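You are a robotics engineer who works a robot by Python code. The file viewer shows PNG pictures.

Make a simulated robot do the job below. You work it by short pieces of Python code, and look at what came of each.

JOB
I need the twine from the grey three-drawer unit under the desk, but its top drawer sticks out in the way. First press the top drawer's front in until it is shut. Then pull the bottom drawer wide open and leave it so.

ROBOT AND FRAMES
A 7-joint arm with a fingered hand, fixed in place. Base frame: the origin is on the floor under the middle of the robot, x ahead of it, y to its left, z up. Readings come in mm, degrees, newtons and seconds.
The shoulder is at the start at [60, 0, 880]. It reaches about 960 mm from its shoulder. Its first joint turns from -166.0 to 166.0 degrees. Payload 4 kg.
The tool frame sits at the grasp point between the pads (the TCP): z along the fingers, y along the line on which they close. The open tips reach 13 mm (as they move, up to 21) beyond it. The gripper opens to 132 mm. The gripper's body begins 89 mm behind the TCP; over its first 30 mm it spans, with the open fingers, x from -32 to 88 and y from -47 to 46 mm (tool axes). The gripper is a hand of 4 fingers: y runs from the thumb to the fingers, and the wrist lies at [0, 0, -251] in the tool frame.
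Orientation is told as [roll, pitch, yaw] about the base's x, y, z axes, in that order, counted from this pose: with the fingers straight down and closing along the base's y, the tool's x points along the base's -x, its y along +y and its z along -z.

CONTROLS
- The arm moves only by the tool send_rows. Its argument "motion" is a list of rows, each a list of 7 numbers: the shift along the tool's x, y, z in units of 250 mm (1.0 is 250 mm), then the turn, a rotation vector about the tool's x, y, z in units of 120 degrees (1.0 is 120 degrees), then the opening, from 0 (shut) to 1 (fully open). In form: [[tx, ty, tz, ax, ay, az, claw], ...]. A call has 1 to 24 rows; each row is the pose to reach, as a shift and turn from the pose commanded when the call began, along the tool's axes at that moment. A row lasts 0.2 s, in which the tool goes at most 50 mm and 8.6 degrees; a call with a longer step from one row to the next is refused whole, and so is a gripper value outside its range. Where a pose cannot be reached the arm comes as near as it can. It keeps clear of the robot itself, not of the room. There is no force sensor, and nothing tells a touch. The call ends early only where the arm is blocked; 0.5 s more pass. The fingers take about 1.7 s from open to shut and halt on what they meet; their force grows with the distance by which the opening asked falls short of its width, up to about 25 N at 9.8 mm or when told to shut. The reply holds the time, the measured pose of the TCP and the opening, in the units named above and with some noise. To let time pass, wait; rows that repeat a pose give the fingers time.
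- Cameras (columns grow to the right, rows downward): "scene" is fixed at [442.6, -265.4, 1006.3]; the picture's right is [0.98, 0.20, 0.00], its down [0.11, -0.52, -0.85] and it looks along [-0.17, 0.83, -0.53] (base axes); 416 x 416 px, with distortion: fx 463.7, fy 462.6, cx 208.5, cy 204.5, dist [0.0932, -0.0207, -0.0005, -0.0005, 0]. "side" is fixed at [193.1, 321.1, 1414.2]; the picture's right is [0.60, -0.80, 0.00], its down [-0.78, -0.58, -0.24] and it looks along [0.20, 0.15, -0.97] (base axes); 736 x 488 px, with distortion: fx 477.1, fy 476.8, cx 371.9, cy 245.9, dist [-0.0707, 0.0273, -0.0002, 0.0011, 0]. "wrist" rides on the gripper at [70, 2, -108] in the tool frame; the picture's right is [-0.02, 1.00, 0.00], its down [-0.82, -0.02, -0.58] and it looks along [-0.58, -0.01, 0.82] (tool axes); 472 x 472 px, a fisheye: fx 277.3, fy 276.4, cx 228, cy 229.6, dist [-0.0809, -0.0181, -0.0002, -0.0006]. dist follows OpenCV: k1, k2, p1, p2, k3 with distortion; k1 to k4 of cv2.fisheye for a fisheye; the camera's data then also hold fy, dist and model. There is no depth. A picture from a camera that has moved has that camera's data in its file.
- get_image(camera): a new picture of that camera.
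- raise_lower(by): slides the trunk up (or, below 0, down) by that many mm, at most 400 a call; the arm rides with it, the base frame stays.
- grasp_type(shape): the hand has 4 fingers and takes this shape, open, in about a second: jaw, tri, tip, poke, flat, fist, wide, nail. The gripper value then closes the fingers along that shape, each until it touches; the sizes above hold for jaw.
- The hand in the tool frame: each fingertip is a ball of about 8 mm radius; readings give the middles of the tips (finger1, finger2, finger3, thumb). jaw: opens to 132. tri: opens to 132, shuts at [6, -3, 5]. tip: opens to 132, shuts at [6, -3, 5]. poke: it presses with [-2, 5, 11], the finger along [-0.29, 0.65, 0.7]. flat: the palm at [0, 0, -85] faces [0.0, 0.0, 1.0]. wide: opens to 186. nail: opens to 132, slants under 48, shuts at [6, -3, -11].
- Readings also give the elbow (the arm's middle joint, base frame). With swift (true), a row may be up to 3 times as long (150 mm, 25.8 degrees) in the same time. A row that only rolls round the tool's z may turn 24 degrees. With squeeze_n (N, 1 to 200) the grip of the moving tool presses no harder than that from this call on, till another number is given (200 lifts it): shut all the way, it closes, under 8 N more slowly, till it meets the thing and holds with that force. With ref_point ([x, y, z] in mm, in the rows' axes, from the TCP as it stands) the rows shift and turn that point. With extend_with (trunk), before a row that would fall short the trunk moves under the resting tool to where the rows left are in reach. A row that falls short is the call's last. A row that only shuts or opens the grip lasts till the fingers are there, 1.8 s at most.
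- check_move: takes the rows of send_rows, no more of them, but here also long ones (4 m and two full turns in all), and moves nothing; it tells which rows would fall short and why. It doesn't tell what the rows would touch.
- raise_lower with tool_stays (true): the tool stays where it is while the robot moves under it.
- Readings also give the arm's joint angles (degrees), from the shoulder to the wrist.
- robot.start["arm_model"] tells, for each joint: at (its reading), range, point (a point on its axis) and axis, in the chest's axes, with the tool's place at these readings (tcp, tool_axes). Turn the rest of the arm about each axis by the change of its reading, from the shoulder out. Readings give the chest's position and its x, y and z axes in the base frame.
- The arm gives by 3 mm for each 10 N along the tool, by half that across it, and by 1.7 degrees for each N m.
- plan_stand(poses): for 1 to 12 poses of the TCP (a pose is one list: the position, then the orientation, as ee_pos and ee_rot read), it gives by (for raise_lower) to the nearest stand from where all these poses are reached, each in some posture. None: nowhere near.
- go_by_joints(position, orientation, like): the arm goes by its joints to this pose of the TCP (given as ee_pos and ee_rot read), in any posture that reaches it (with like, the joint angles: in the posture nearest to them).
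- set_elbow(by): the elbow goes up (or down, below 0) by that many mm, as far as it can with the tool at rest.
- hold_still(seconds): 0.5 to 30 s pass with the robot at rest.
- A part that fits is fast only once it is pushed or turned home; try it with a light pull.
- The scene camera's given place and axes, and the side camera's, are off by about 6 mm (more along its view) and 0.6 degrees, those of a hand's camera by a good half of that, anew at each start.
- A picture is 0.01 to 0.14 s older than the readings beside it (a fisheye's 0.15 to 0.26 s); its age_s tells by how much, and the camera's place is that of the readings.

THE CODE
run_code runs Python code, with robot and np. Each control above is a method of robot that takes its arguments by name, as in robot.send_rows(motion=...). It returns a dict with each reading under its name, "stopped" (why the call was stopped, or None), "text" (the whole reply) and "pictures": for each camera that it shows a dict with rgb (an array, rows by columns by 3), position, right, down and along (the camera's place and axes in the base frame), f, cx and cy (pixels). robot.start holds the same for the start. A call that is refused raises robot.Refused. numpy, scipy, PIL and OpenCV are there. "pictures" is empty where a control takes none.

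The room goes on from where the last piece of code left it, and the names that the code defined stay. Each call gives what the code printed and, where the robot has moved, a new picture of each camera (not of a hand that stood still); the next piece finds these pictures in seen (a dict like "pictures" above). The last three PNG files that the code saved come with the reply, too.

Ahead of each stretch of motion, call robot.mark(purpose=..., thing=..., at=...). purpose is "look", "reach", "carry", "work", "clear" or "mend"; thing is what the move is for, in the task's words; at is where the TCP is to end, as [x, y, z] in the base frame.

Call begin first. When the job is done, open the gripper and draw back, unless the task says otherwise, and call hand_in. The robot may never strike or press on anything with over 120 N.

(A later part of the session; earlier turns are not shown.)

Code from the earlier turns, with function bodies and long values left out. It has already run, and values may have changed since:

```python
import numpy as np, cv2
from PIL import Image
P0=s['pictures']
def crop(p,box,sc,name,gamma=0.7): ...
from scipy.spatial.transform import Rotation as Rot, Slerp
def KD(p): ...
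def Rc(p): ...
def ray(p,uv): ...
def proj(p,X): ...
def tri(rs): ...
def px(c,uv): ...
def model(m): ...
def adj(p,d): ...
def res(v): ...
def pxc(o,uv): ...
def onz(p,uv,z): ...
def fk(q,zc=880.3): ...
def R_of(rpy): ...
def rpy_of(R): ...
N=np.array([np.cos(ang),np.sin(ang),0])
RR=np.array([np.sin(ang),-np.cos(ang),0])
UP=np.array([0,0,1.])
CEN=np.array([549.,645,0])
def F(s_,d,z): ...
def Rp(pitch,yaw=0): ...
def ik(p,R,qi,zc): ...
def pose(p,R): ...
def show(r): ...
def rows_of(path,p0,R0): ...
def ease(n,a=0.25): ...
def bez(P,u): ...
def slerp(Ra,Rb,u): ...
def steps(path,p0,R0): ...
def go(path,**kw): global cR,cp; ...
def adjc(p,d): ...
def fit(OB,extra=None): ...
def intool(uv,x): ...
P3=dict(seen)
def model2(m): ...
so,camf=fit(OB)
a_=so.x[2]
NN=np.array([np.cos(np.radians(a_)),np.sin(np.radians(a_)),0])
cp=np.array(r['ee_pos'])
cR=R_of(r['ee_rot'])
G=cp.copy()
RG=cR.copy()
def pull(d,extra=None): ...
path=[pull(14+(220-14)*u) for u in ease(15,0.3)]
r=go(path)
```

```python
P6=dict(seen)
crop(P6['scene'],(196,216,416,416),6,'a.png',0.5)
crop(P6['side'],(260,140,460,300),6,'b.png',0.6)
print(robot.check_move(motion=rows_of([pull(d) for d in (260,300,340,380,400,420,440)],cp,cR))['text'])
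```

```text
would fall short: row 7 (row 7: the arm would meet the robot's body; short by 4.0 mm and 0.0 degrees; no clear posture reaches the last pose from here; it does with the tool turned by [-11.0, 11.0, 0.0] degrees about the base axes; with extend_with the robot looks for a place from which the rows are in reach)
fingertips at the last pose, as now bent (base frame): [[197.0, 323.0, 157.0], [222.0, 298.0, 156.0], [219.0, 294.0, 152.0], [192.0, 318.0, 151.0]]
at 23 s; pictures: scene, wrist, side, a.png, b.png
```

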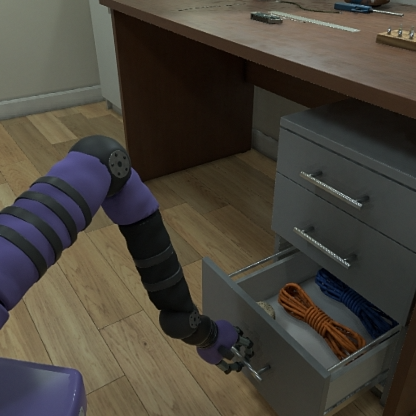

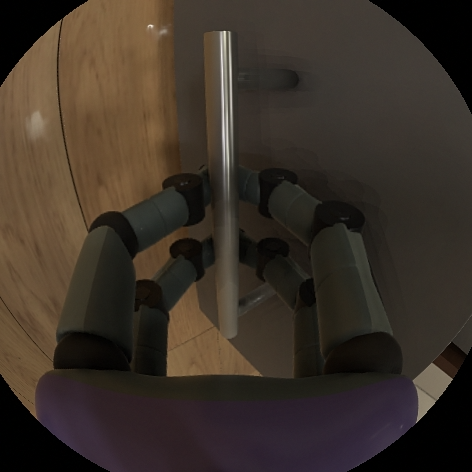

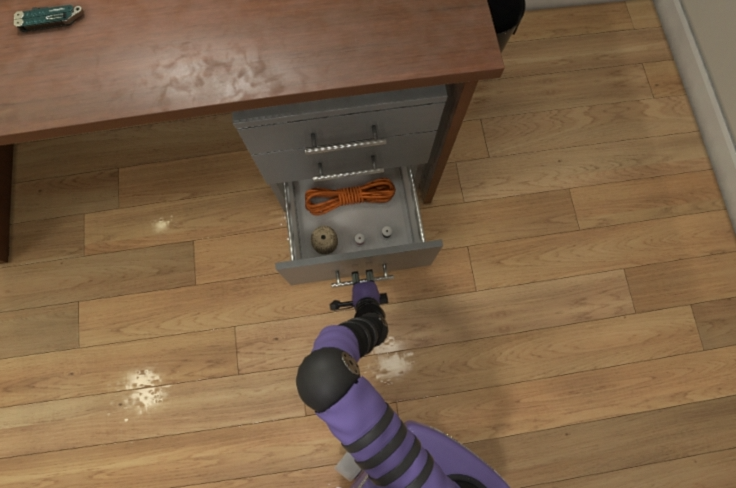

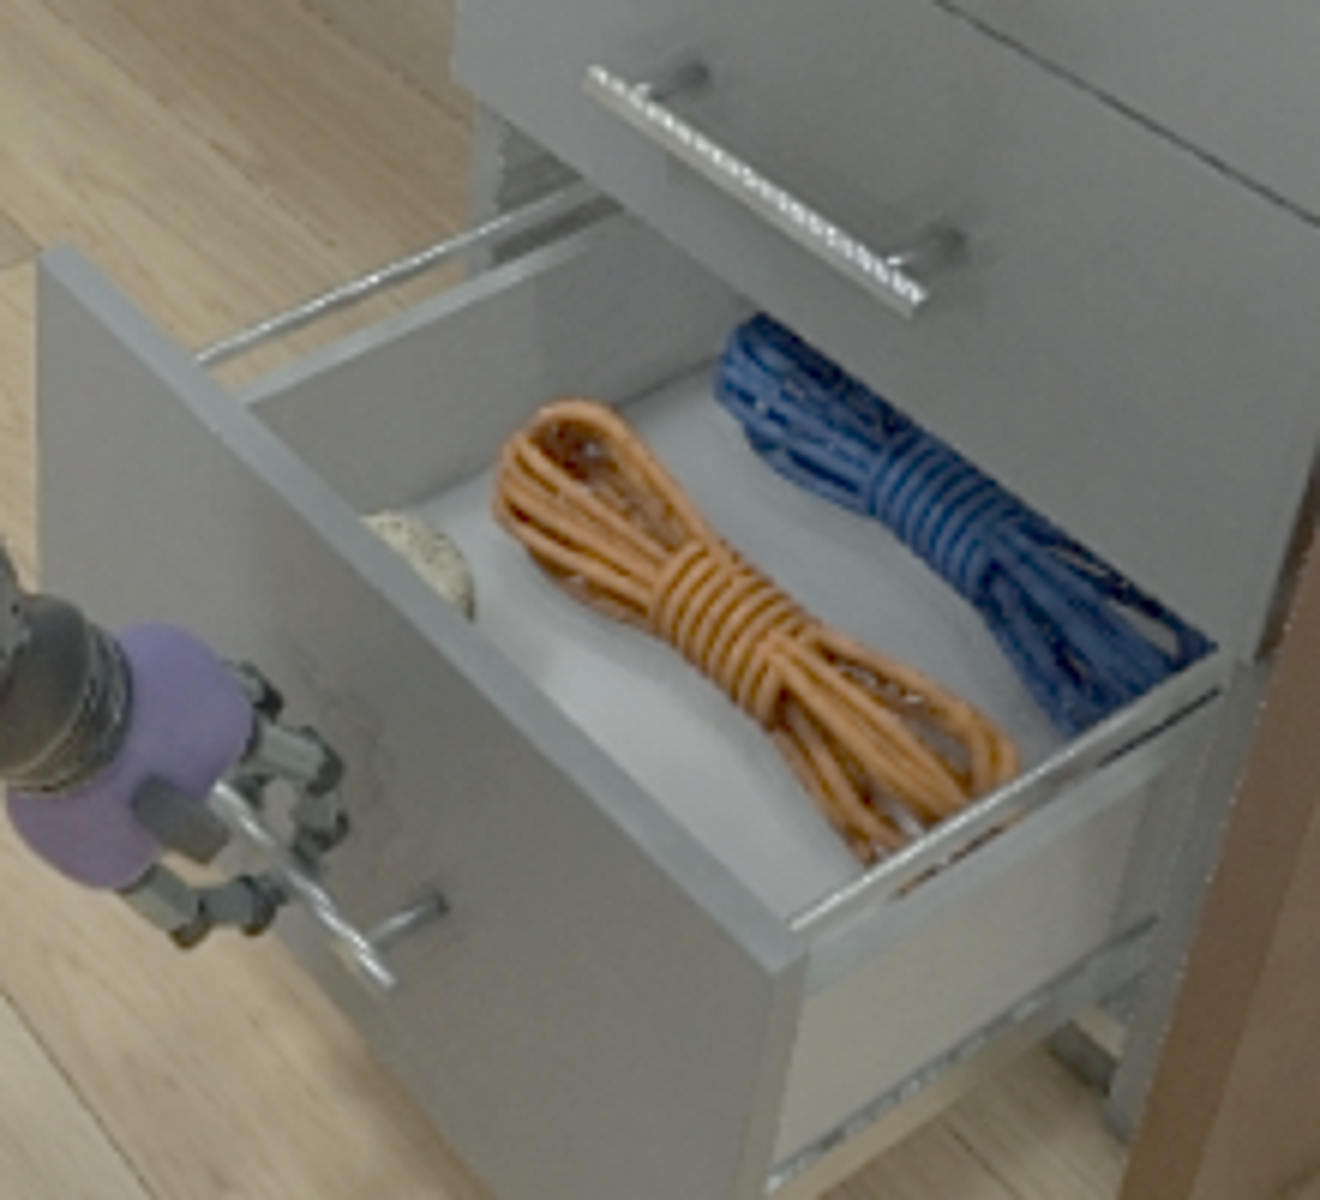

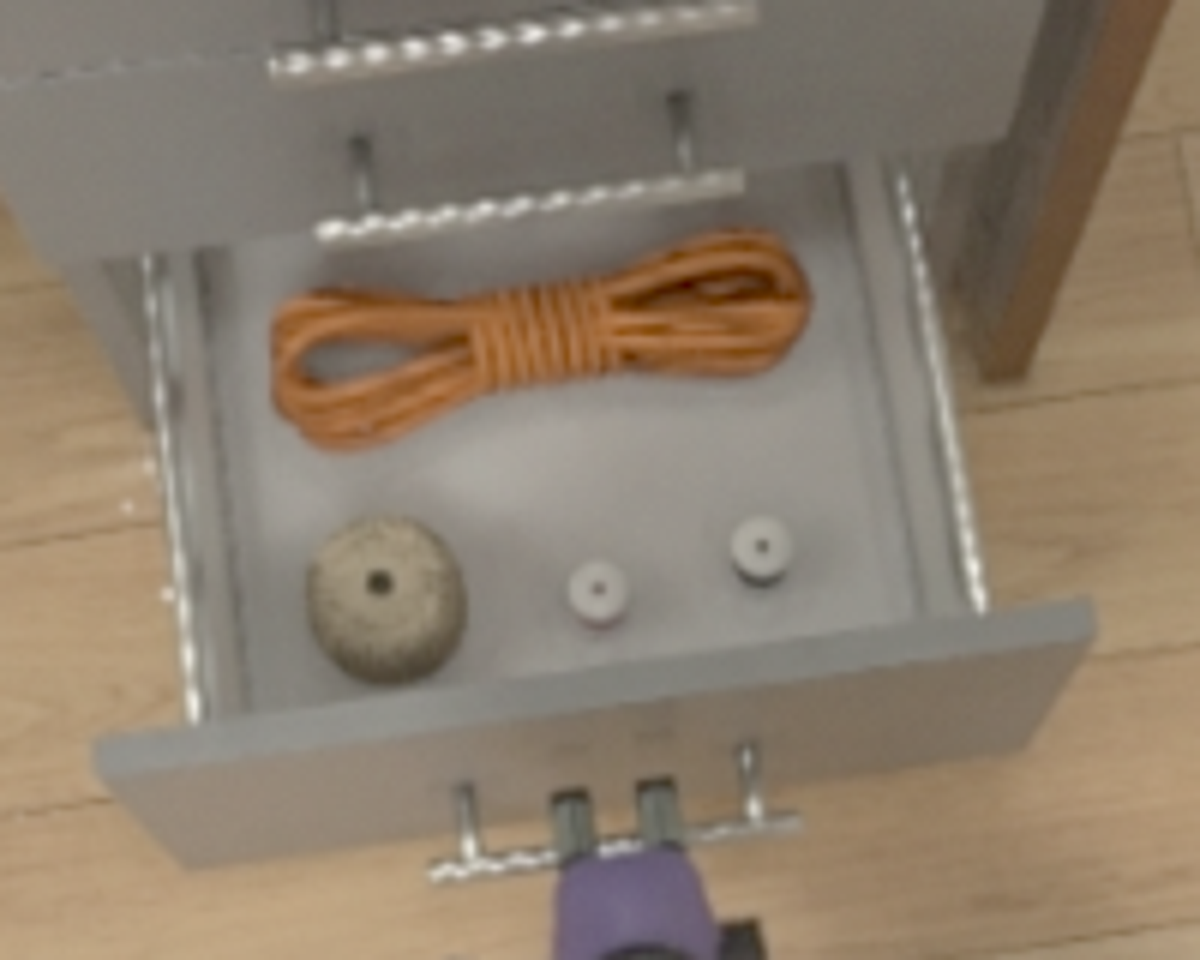

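```python
Sc=camf(so.x,P6['scene'],'scene'); Sd=camf(so.x,P6['side'],'side')
def sdz(p): return (round((p-CEN)@RR),round((p-CEN)@N),round(p[2]))
def ons(p,uv,s_):
    o,d=ray(p,uv); t=(s_-(o-CEN)@RR)/(d@RR); return o+t*d
Z=(196,216,6)
print('floor/wall line',sdz(ons(Sc,pxc(Z,(420,503)),-165)),sdz(ons(Sc,pxc(Z,(715,360)),-165)),'blue far',sdz(onz(Sc,pxc(Z,(765,315)),105)))
def state(r):
    e=np.array(r['ee_pos'])-cp; print('lag',round(e@NN,1),e.round(1),'pulled',round((G-np.array(r['ee_pos']))@NN,1))
path=[pull(220+(285-220)*u) for u in ease(7,0.3)]
print(steps(path,cp,cR))
r=go(path,squeeze_n=12); state(r)
```

```text
floor/wall line (-165, -42, 74) (-165, 150, 71) blue far (-149, 163, 105)
(np.float64(11.9), np.float64(0.4))
t 25.2 stopped None pos [318.7 416.7 153. ] s,d,z -1.4 -324.3 153.0 rot [34.5, -0.3, -45.2] w 0.1
  q [-82.6, 69.0, -19.6, 120.4, 1.6, -37.5, 33.6] elbow [117.0, 352.7, 676.0] chest [1.0, 0.9, 577.3] tips [[18.6, 3.1, 4.1], [-18.1, 4.6, 3.5], [-18.3, -3.5, 6.2], [17.0, -6.4, 4.1]]
lag 1.3 [ 0.5  1.3 -1.4] pulled 284.1
at 25 s; pictures: scene, wrist, side
```

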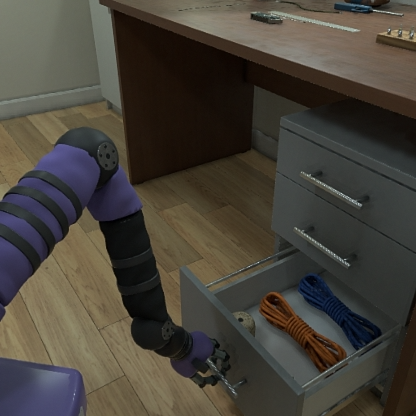

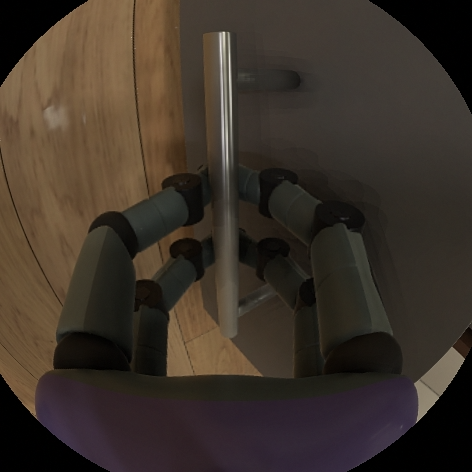

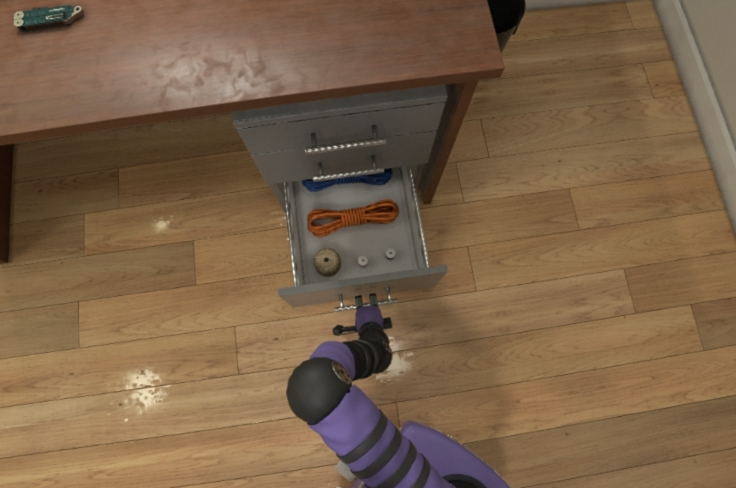

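```python
P7=dict(seen)
crop(P7['scene'],(256,226,416,406),7,'a.png',0.45)
im=Image.open('a.png'); from PIL import ImageDraw
for d in (50,100,150,200):
    print(d,((proj(Sc,[F(-165,d,72),F(0,d,72),F(100,d,72)])-[256,226])*7+3).round(0).tolist())
```

```text
50 [[240.0, 435.0], [538.0, 684.0], [751.0, 861.0]]
100 [[329.0, 391.0], [630.0, 631.0], [845.0, 802.0]]
150 [[414.0, 348.0], [719.0, 580.0], [936.0, 744.0]]
200 [[498.0, 307.0], [805.0, 531.0], [1024.0, 689.0]]
at 25 s; pictures: a.png
```

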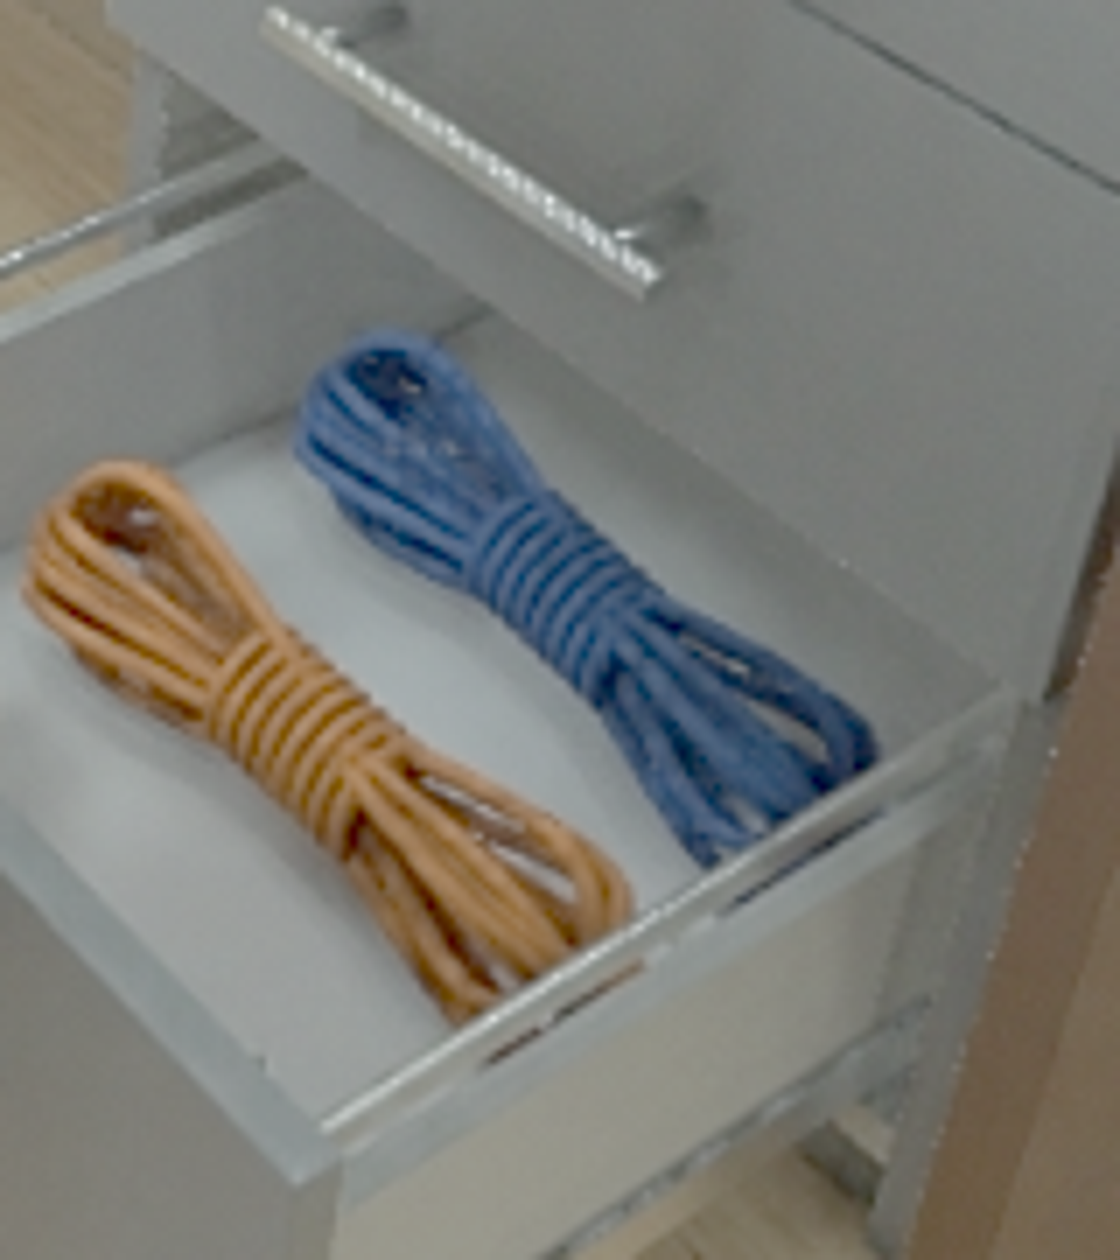

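```python
path=[pull(285+(350-285)*u) for u in ease(7,0.3)]
robot.mark(purpose='work',thing='bottom drawer',at=[float(v) for v in path[-1][0]])
r=go(path); state(r)
```

```text
t 27.1 stopped None pos [272.4 371.  153.3] s,d,z -1.8 -389.3 153.3 rot [32.2, -0.3, -45.2] w 0.1
  q [-85.7, 68.8, -17.7, 129.3, 4.4, -43.1, 34.3] elbow [98.0, 355.3, 679.5] chest [0.6, 1.0, 580.6] tips [[18.6, 3.1, 4.1], [-18.1, 4.6, 3.5], [-18.3, -3.5, 6.2], [17.7, -6.9, 5.4]]
lag 1.4 [ 0.5  1.5 -1. ] pulled 349.2
at 27 s; pictures: scene, wrist, side
```

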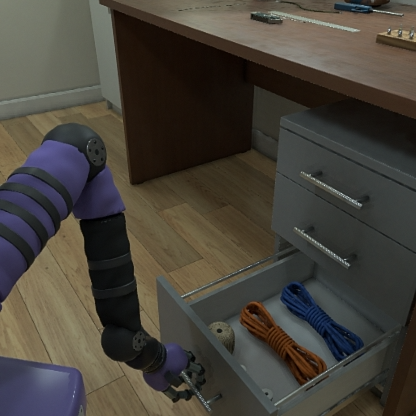

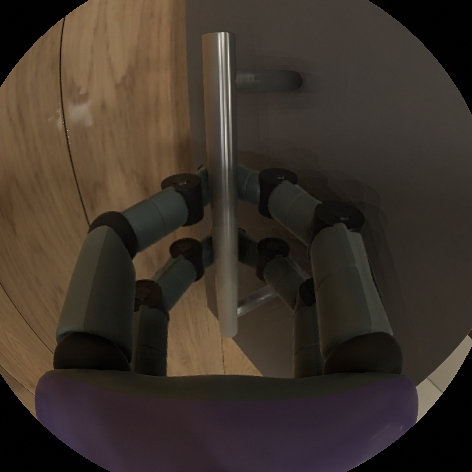

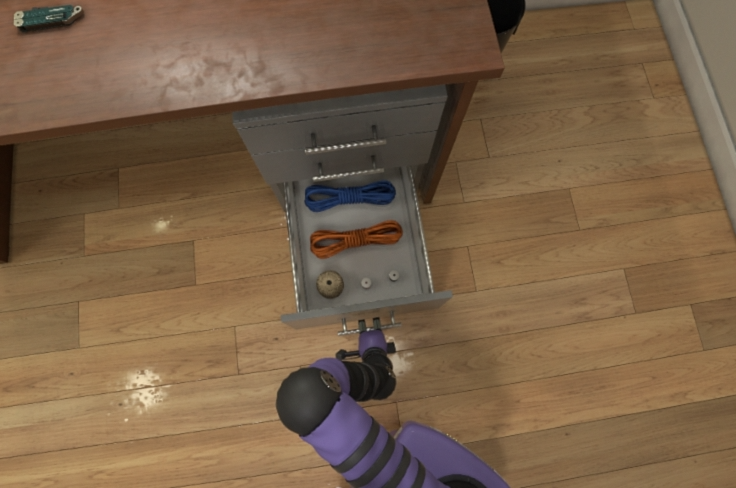

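```python
P8=dict(seen)
crop(P8['scene'],(256,226,416,406),7,'a.png',0.45)
crop(P8['side'],(260,140,480,460),4,'b.png',0.6)
for dd,ee in ((380,None),(400,None),(420,18),(440,21),(460,24)):
    pp=pull(dd,ee); rel=(pp[0]-55*pp[1][:,2]+0*UP,pp[1],0.25)
    print(dd,ee,robot.check_move(motion=rows_of([pp,(pp[0],pp[1],.25),rel],cp,cR))['text'].split('\n')[0])
```

```text
380 None every row is in reach
400 None every row is in reach
420 18 every row is in reach
440 21 would fall short: row 3 (row 3: joint 4 at its end (1 is at the shoulder); short by 9.0 mm and 0.0 degrees; the last pose is in reach with the trunk moved by 150.0 mm; with extend_with the robot looks for a place from which the rows are in reach)
460 24 would fall short: row 1, 2, 3 (row 1: the arm would meet the robot's body; short by 9.0 mm and 1.0 degrees; the last pose is in reach with the trunk moved by 150.0 mm; with extend_with the robot looks for a place from which the rows are in reach)
at 27 s; pictures: scene, wrist, side, a.png, b.png
```

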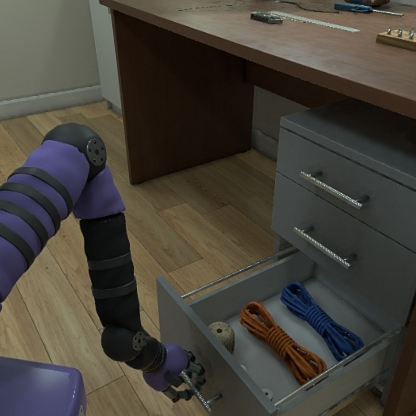

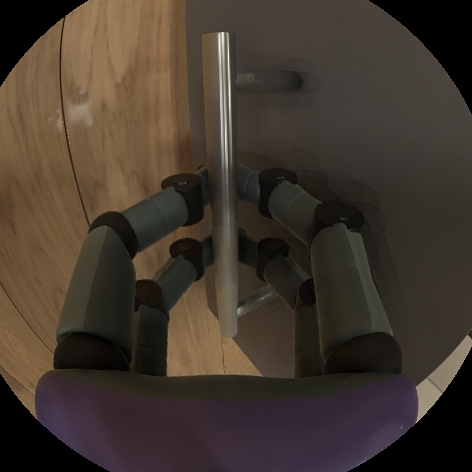

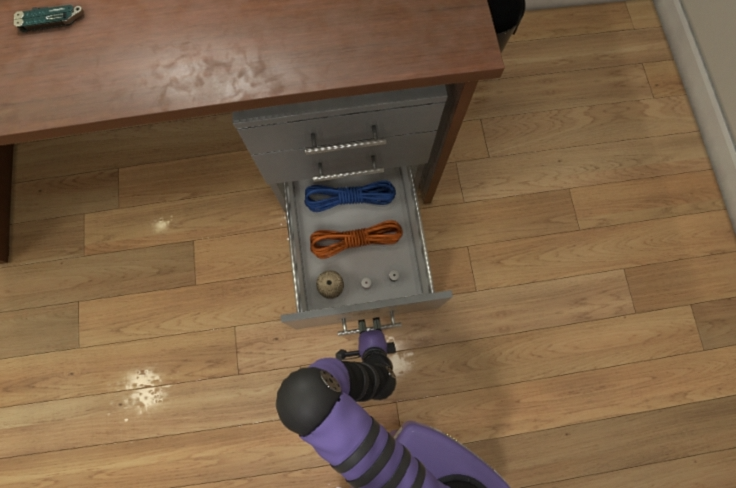

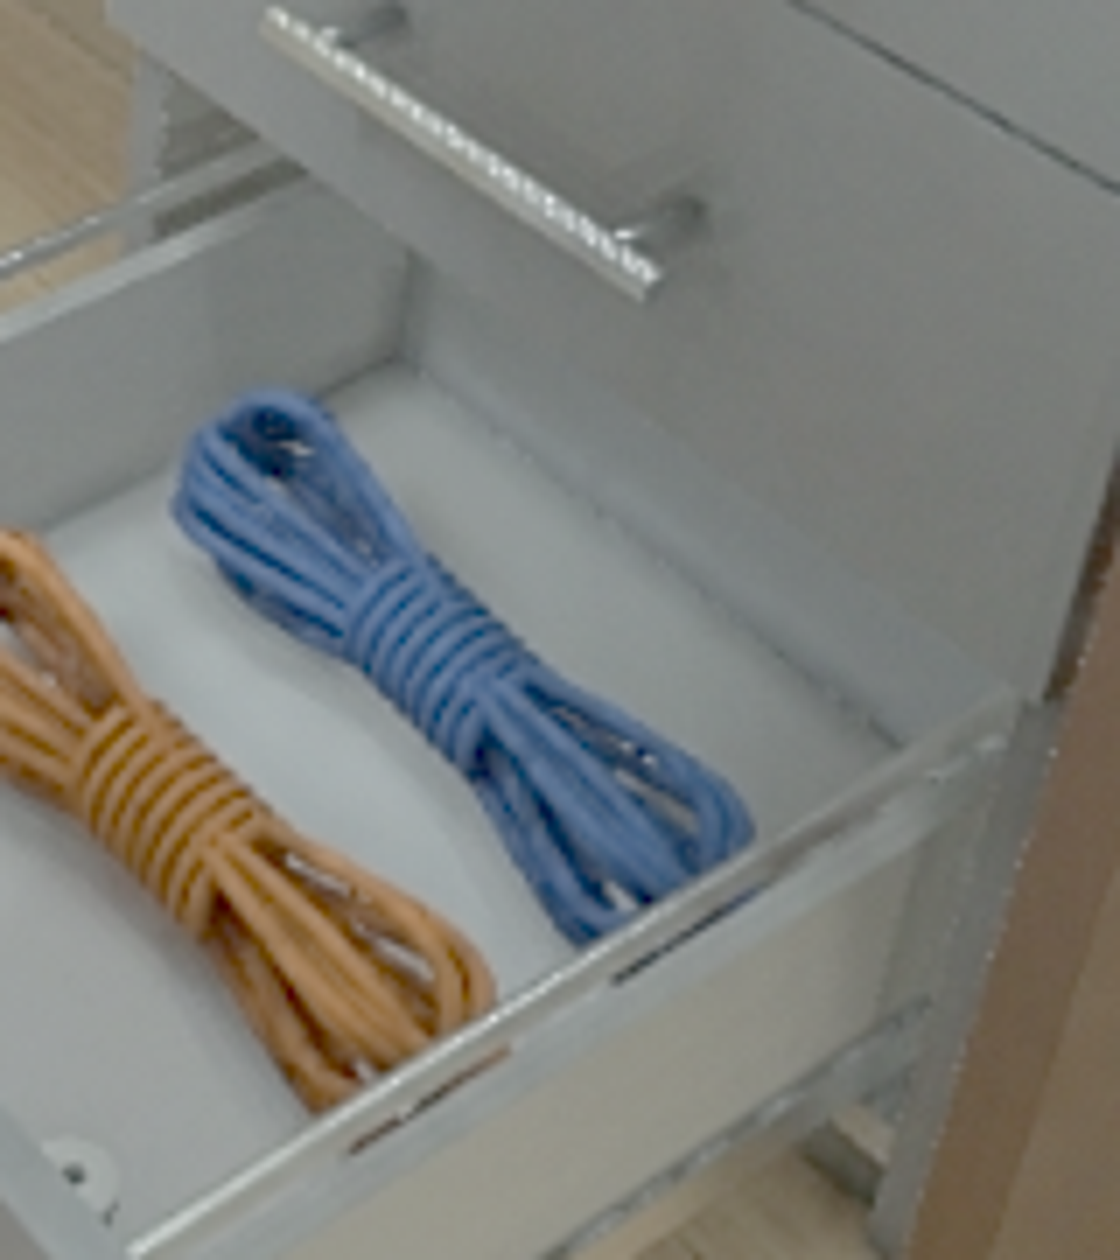

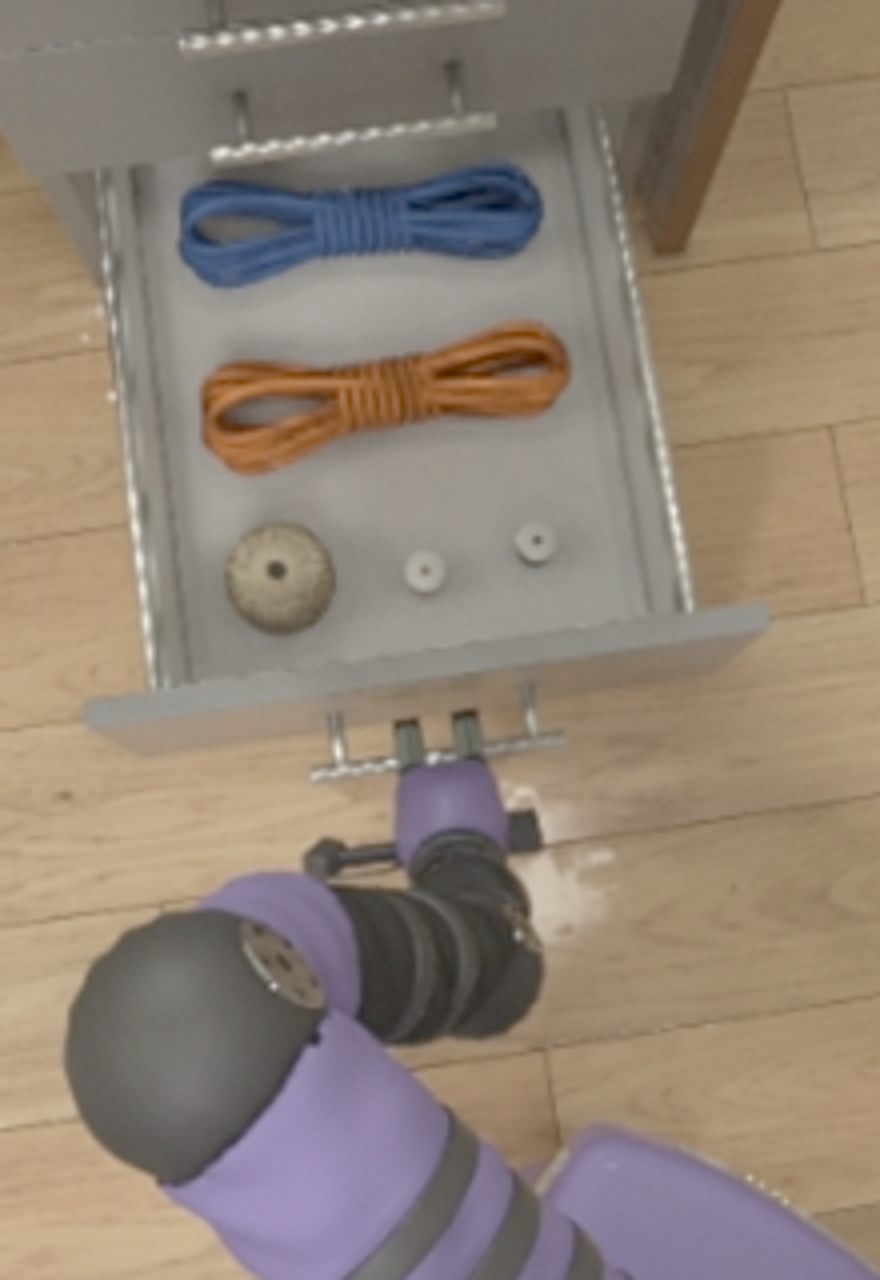

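```python
cur=350
for tgt in (375,400):
    path=[pull(cur+(tgt-cur)*u) for u in (0.22,0.52,0.8,1.0)]
    robot.mark(purpose='work',thing='bottom drawer',at=[float(v) for v in path[-1][0]])
    r=go(path); state(r); cur=tgt
    lag=(np.array(r['ee_pos'])-cp)@NN; ft=np.array(r['fingertips'])
    if r['stopped'] or lag>3 or ft[:2,1].mean()>7: print('stop felt'); break
```

```text
t 28.4 stopped None pos [254.9 352.3 153.7] s,d,z -1.0 -414.9 153.7 rot [31.0, -0.2, -45.2] w 0.1
  q [-87.2, 68.8, -16.9, 132.8, 5.2, -45.6, 35.1] elbow [86.0, 354.8, 678.7] chest [0.6, 1.0, 580.1] tips [[18.6, 3.1, 4.1], [-18.1, 4.6, 3.5], [-18.3, -3.5, 6.2], [17.7, -6.9, 5.4]]
lag 0.8 [ 0.7  0.4 -0.6] pulled 374.8
t 29.7 stopped None pos [236.7 334.9 152.9] s,d,z -1.6 -440.1 152.9 rot [30.1, -0.1, -45.3] w 0.1
  q [-88.2, 69.0, -15.5, 135.9, 6.5, -47.8, 35.4] elbow [79.2, 359.1, 678.2] chest [0.5, 1.0, 580.1] tips [[18.6, 3.1, 4.1], [-18.1, 4.6, 3.5], [-18.3, -3.5, 6.2], [17.7, -6.9, 5.4]]
lag 0.7 [ 0.3  0.6 -1.4] pulled 399.9
at 30 s; pictures: scene, wrist, side
```

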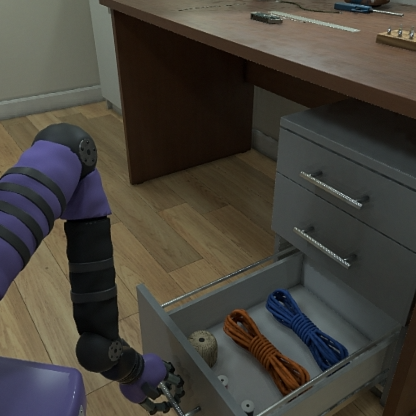

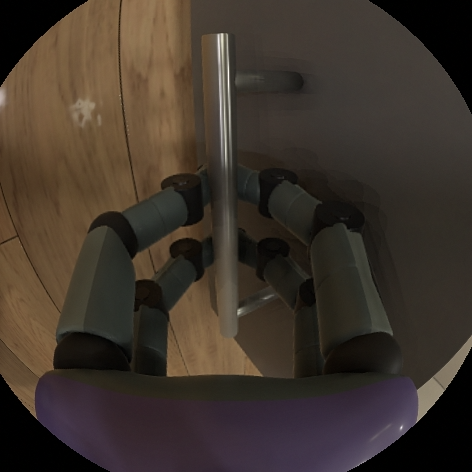

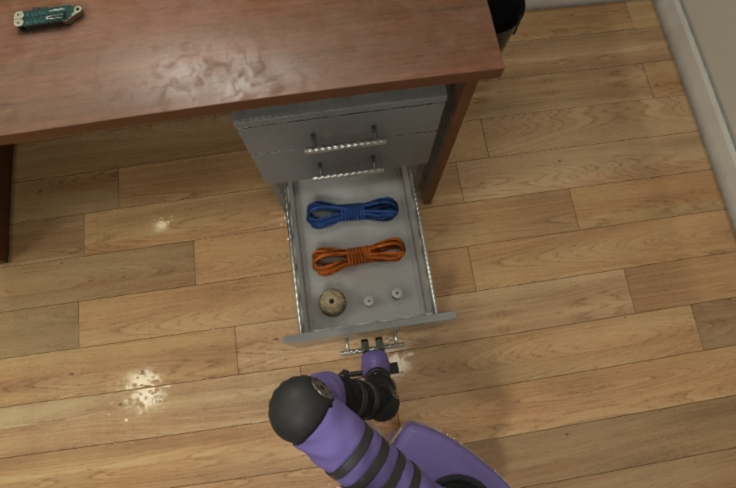

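```python
def release(p,R):
    y,z=R[:,1],R[:,2]
    a=p-2.5*y
    b=a-30*z
    end=b+215*UP-120*RR+5*NN
    out=[(p-1.0*y,R,0.1),(a,R,0.2),(a,R,0.2),(a-8*z,R,0.2),(a-20*z,R,0.2)]
    for u in ease(9,0.3):
        q=bez([a-20*z,a-55*z,end-70*UP+20*RR,end],u)
        out.append((q,R,float(np.clip(0.2+0.8*(q[2]-255)/130,0.2,1))))
    out[-1]=(out[-1][0],R,1.0)
    return out
for dd,ee in ((425,17),(425,18.5),(430,19)):
    pp=pull(dd,ee); rel=release(*pp[:2])
    print(dd,ee,robot.check_move(motion=rows_of([pp]+rel,cp,cR))['text'].split('\n')[0])
for p,R,g in rel: print(sdz(p),round(g,2))
```

```text
425 17 every row is in reach
425 18.5 every row is in reach
430 19 every row is in reach
(-1, -472, 154) 0.1
(-1, -473, 153) 0.2
(-1, -473, 153) 0.2
(-1, -477, 160) 0.2
(-2, -482, 171) 0.2
(-2, -484, 176) 0.2
(-8, -487, 190) 0.2
(-22, -489, 217) 0.2
(-43, -488, 250) 0.2
(-66, -487, 287) 0.4
(-89, -484, 325) 0.63
(-108, -482, 361) 0.85
(-118, -482, 385) 1.0
(-122, -482, 395) 1.0
at 30 s; pictures: scene, wrist, side
```

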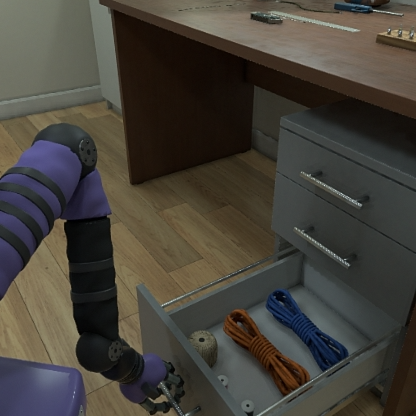

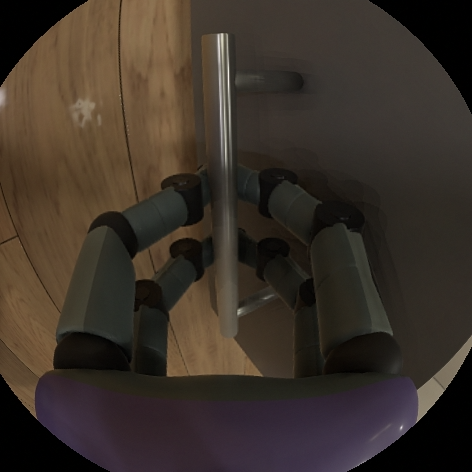

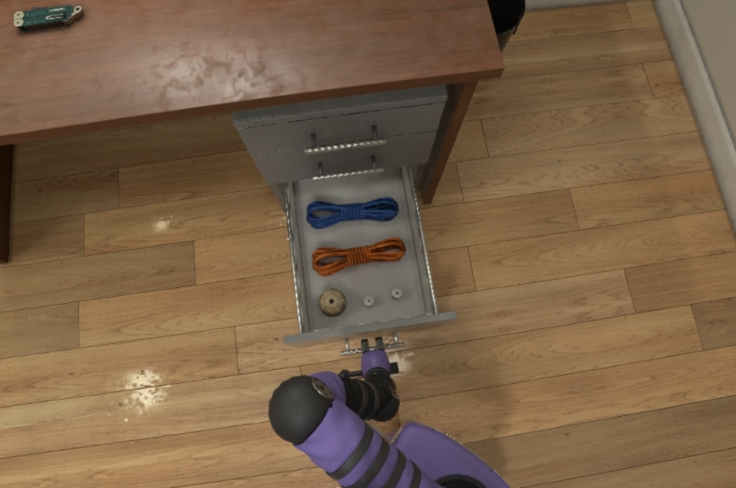

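```python
path=[pull(400+25*u,15+2.5*u) for u in (0.22,0.52,0.8,1.0)]
robot.mark(purpose='work',thing='bottom drawer',at=[float(v) for v in path[-1][0]])
r=go(path); state(r)
```

```text
t 30.9 stopped None pos [219.8 316.5 152.6] s,d,z -0.5 -465.1 152.6 rot [27.5, -0.2, -45.4] w 0.1
  q [-88.9, 68.5, -14.5, 138.4, 6.1, -47.4, 36.4] elbow [77.8, 356.3, 681.5] chest [0.5, 1.0, 580.2] tips [[18.6, 3.1, 4.1], [-18.1, 4.6, 3.5], [-18.3, -3.5, 6.2], [17.7, -6.9, 5.4]]
lag 0.8 [ 1.3 -0.1 -1.6] pulled 424.9
at 31 s; pictures: scene, wrist, side
```

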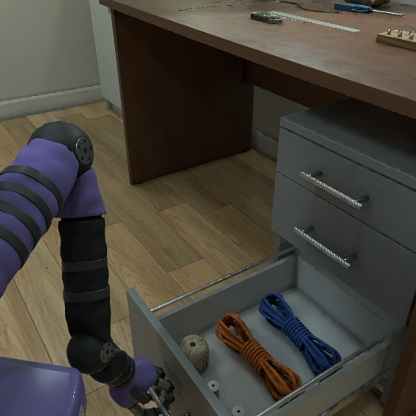

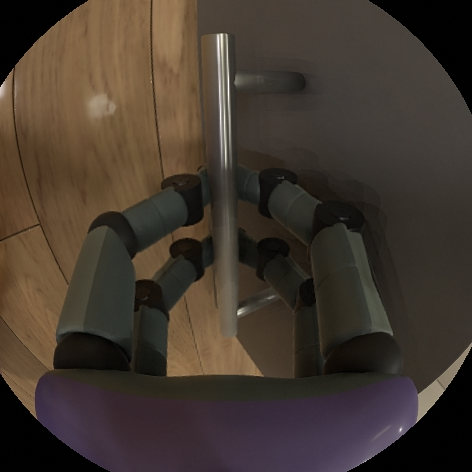

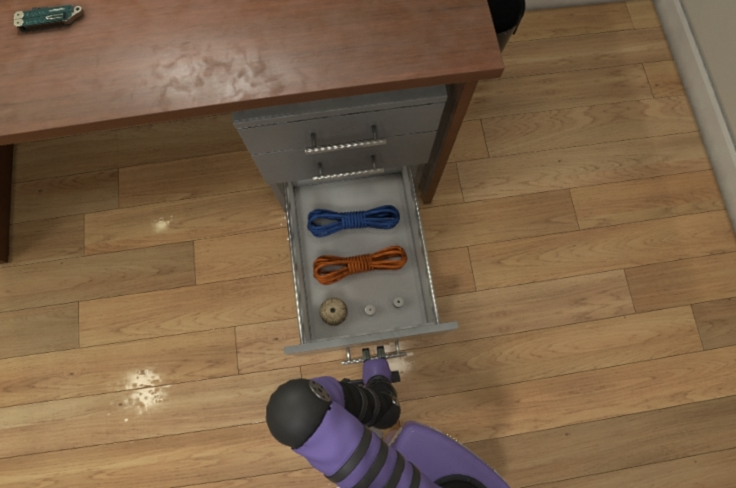

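```python
P9=dict(seen)
rel=release(cp.copy(),cR.copy())
robot.mark(purpose='clear',thing="bottom drawer's handle",at=[float(v) for v in rel[-1][0]])
r=go(rel[:2])
if r['stopped'] is None and r['gripper_width']>21:
    print(steps(rel[3:],cp,cR))
    r=go(rel[3:])
```

```text
t 32.5 stopped None pos [214.8 315.8 156.6] s,d,z -3.5 -469.1 156.6 rot [27.5, -0.1, -45.4] w 25.2
  q [-89.3, 68.1, -14.2, 139.3, 6.5, -47.9, 36.4] elbow [76.8, 358.9, 683.1] chest [0.3, 0.7, 580.2] tips [[18.2, 20.8, 4.6], [-18.4, 21.2, 4.3], [-18.3, -21.5, 5.4], [17.6, -20.8, 5.7]]
(np.float64(44.4), np.float64(0.0))
t 36.1 stopped None pos [127.2 395.4 398.6] s,d,z -121.8 -474.8 398.6 rot [27.5, 0.0, -45.5] w 128.6
  q [-104.0, 20.0, -12.4, 138.8, 99.3, -16.2, -54.1] elbow [27.9, 155.4, 914.5] chest [0.4, -0.3, 579.7] tips [[18.5, 73.7, 5.1], [-17.6, 74.1, 4.8], [-18.1, -74.7, 5.6], [18.7, -74.1, 4.9]]
at 36 s; pictures: scene, wrist, side
```

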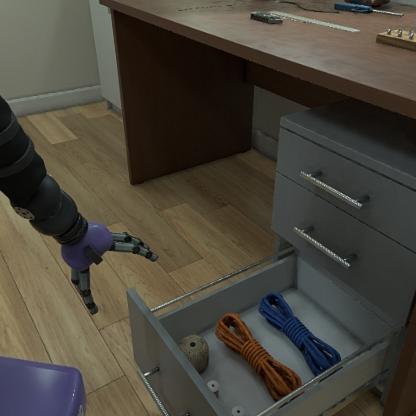

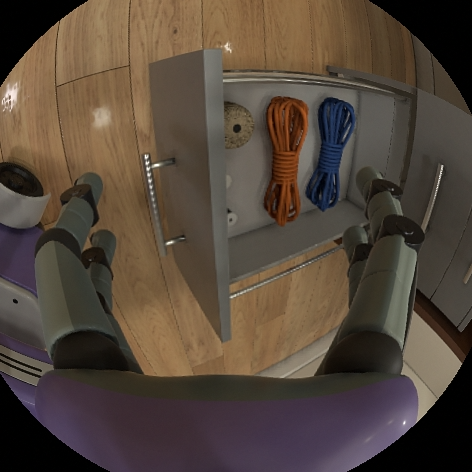

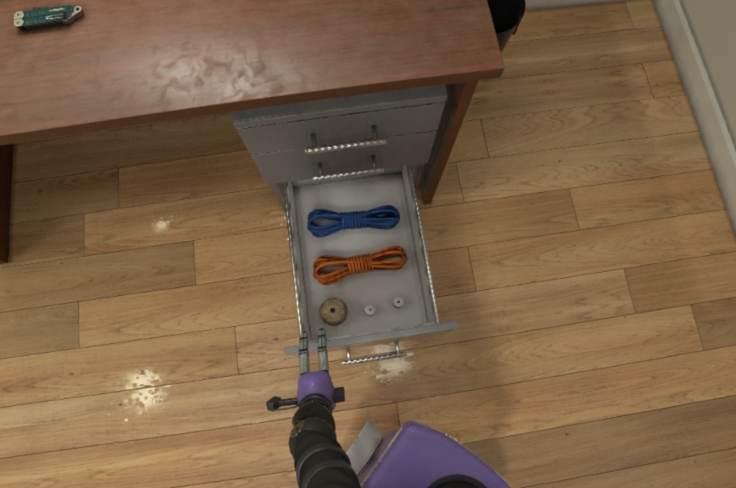

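```python
PF=dict(seen)
crop(PF['scene'],(256,100,416,300),6,'a.png',0.5)
crop(PF['side'],(220,70,480,380),4,'b.png',0.7)
for nm,c,uv,z in (('side front corner',Sd,(457,328),277),('scene front corner',Sc,(127,291),277)):
    print(nm,sdz(onz(c,uv,z)))
def shift(a,b,box):
    x0,y0,x1,y1=box; f=lambda p: cv2.cvtColor(p['rgb'],cv2.COLOR_RGB2GRAY)[y0:y1,x0:x1].astype('float32')
    return np.round(cv2.phaseCorrelate(f(a),f(b))[0],2)
print('top handle since shut',shift(P3['side'],PF['side'],(325,122,395,152)),'unit corner since start',shift(P0['scene'],PF['scene'],(270,100,320,132)))
```

```text
side front corner (203, -432, 277)
scene front corner (-203, -432, 277)
top handle since shut [0.05 0.08] unit corner since start [ 0.26 -0.4 ]
at 36 s; pictures: a.png, b.png
```

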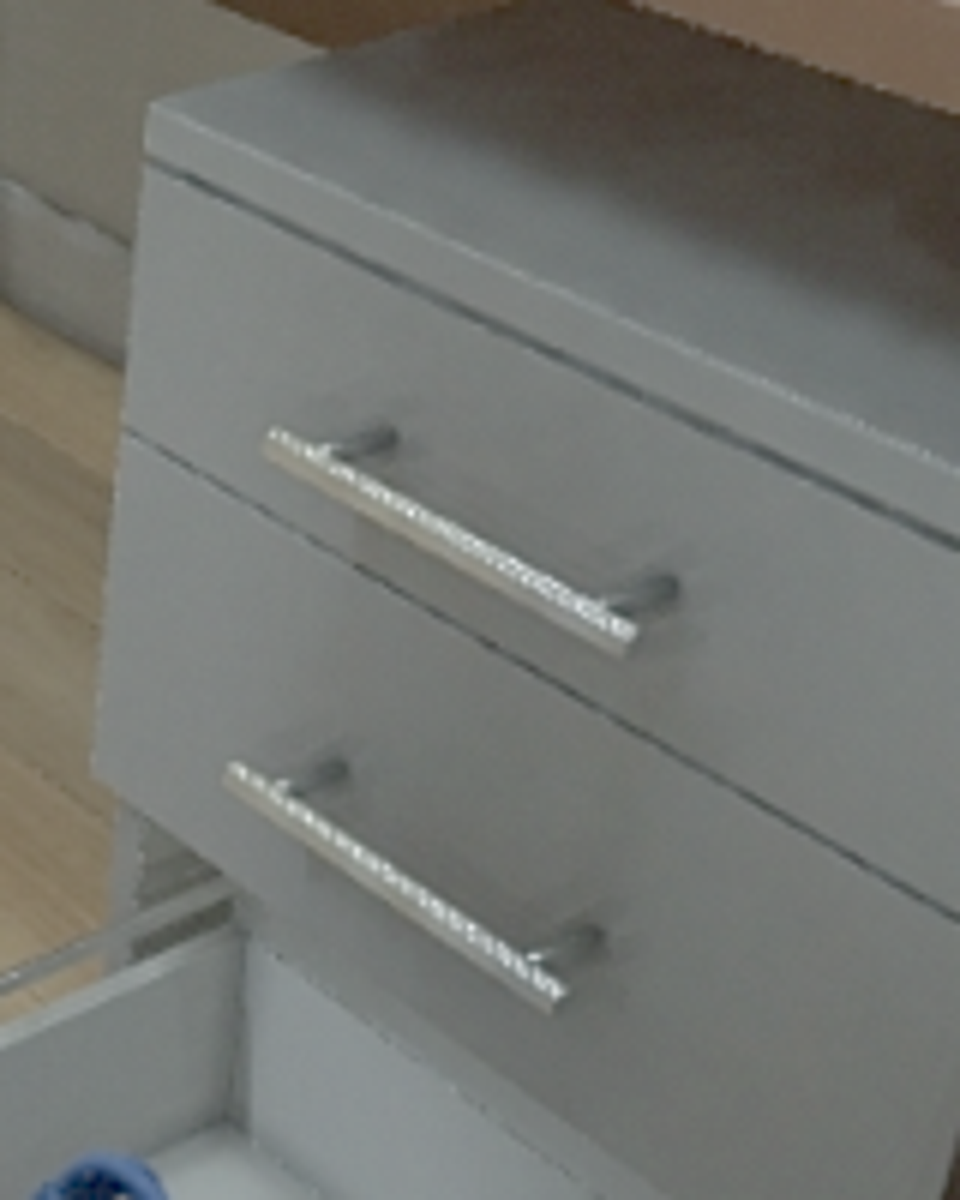

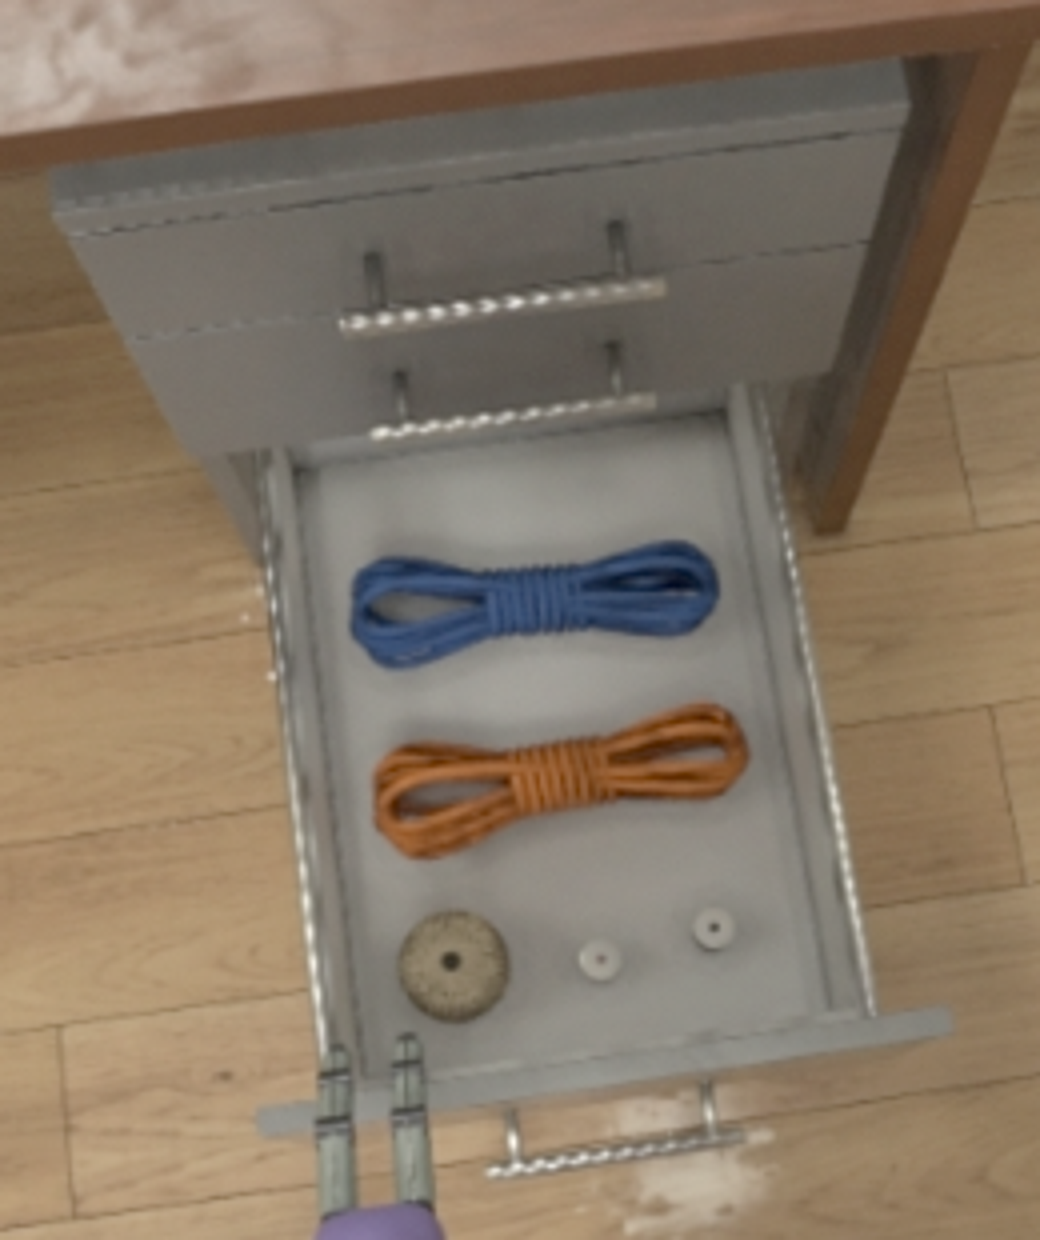

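Request:
hand_in()

```text
Handed in.
```

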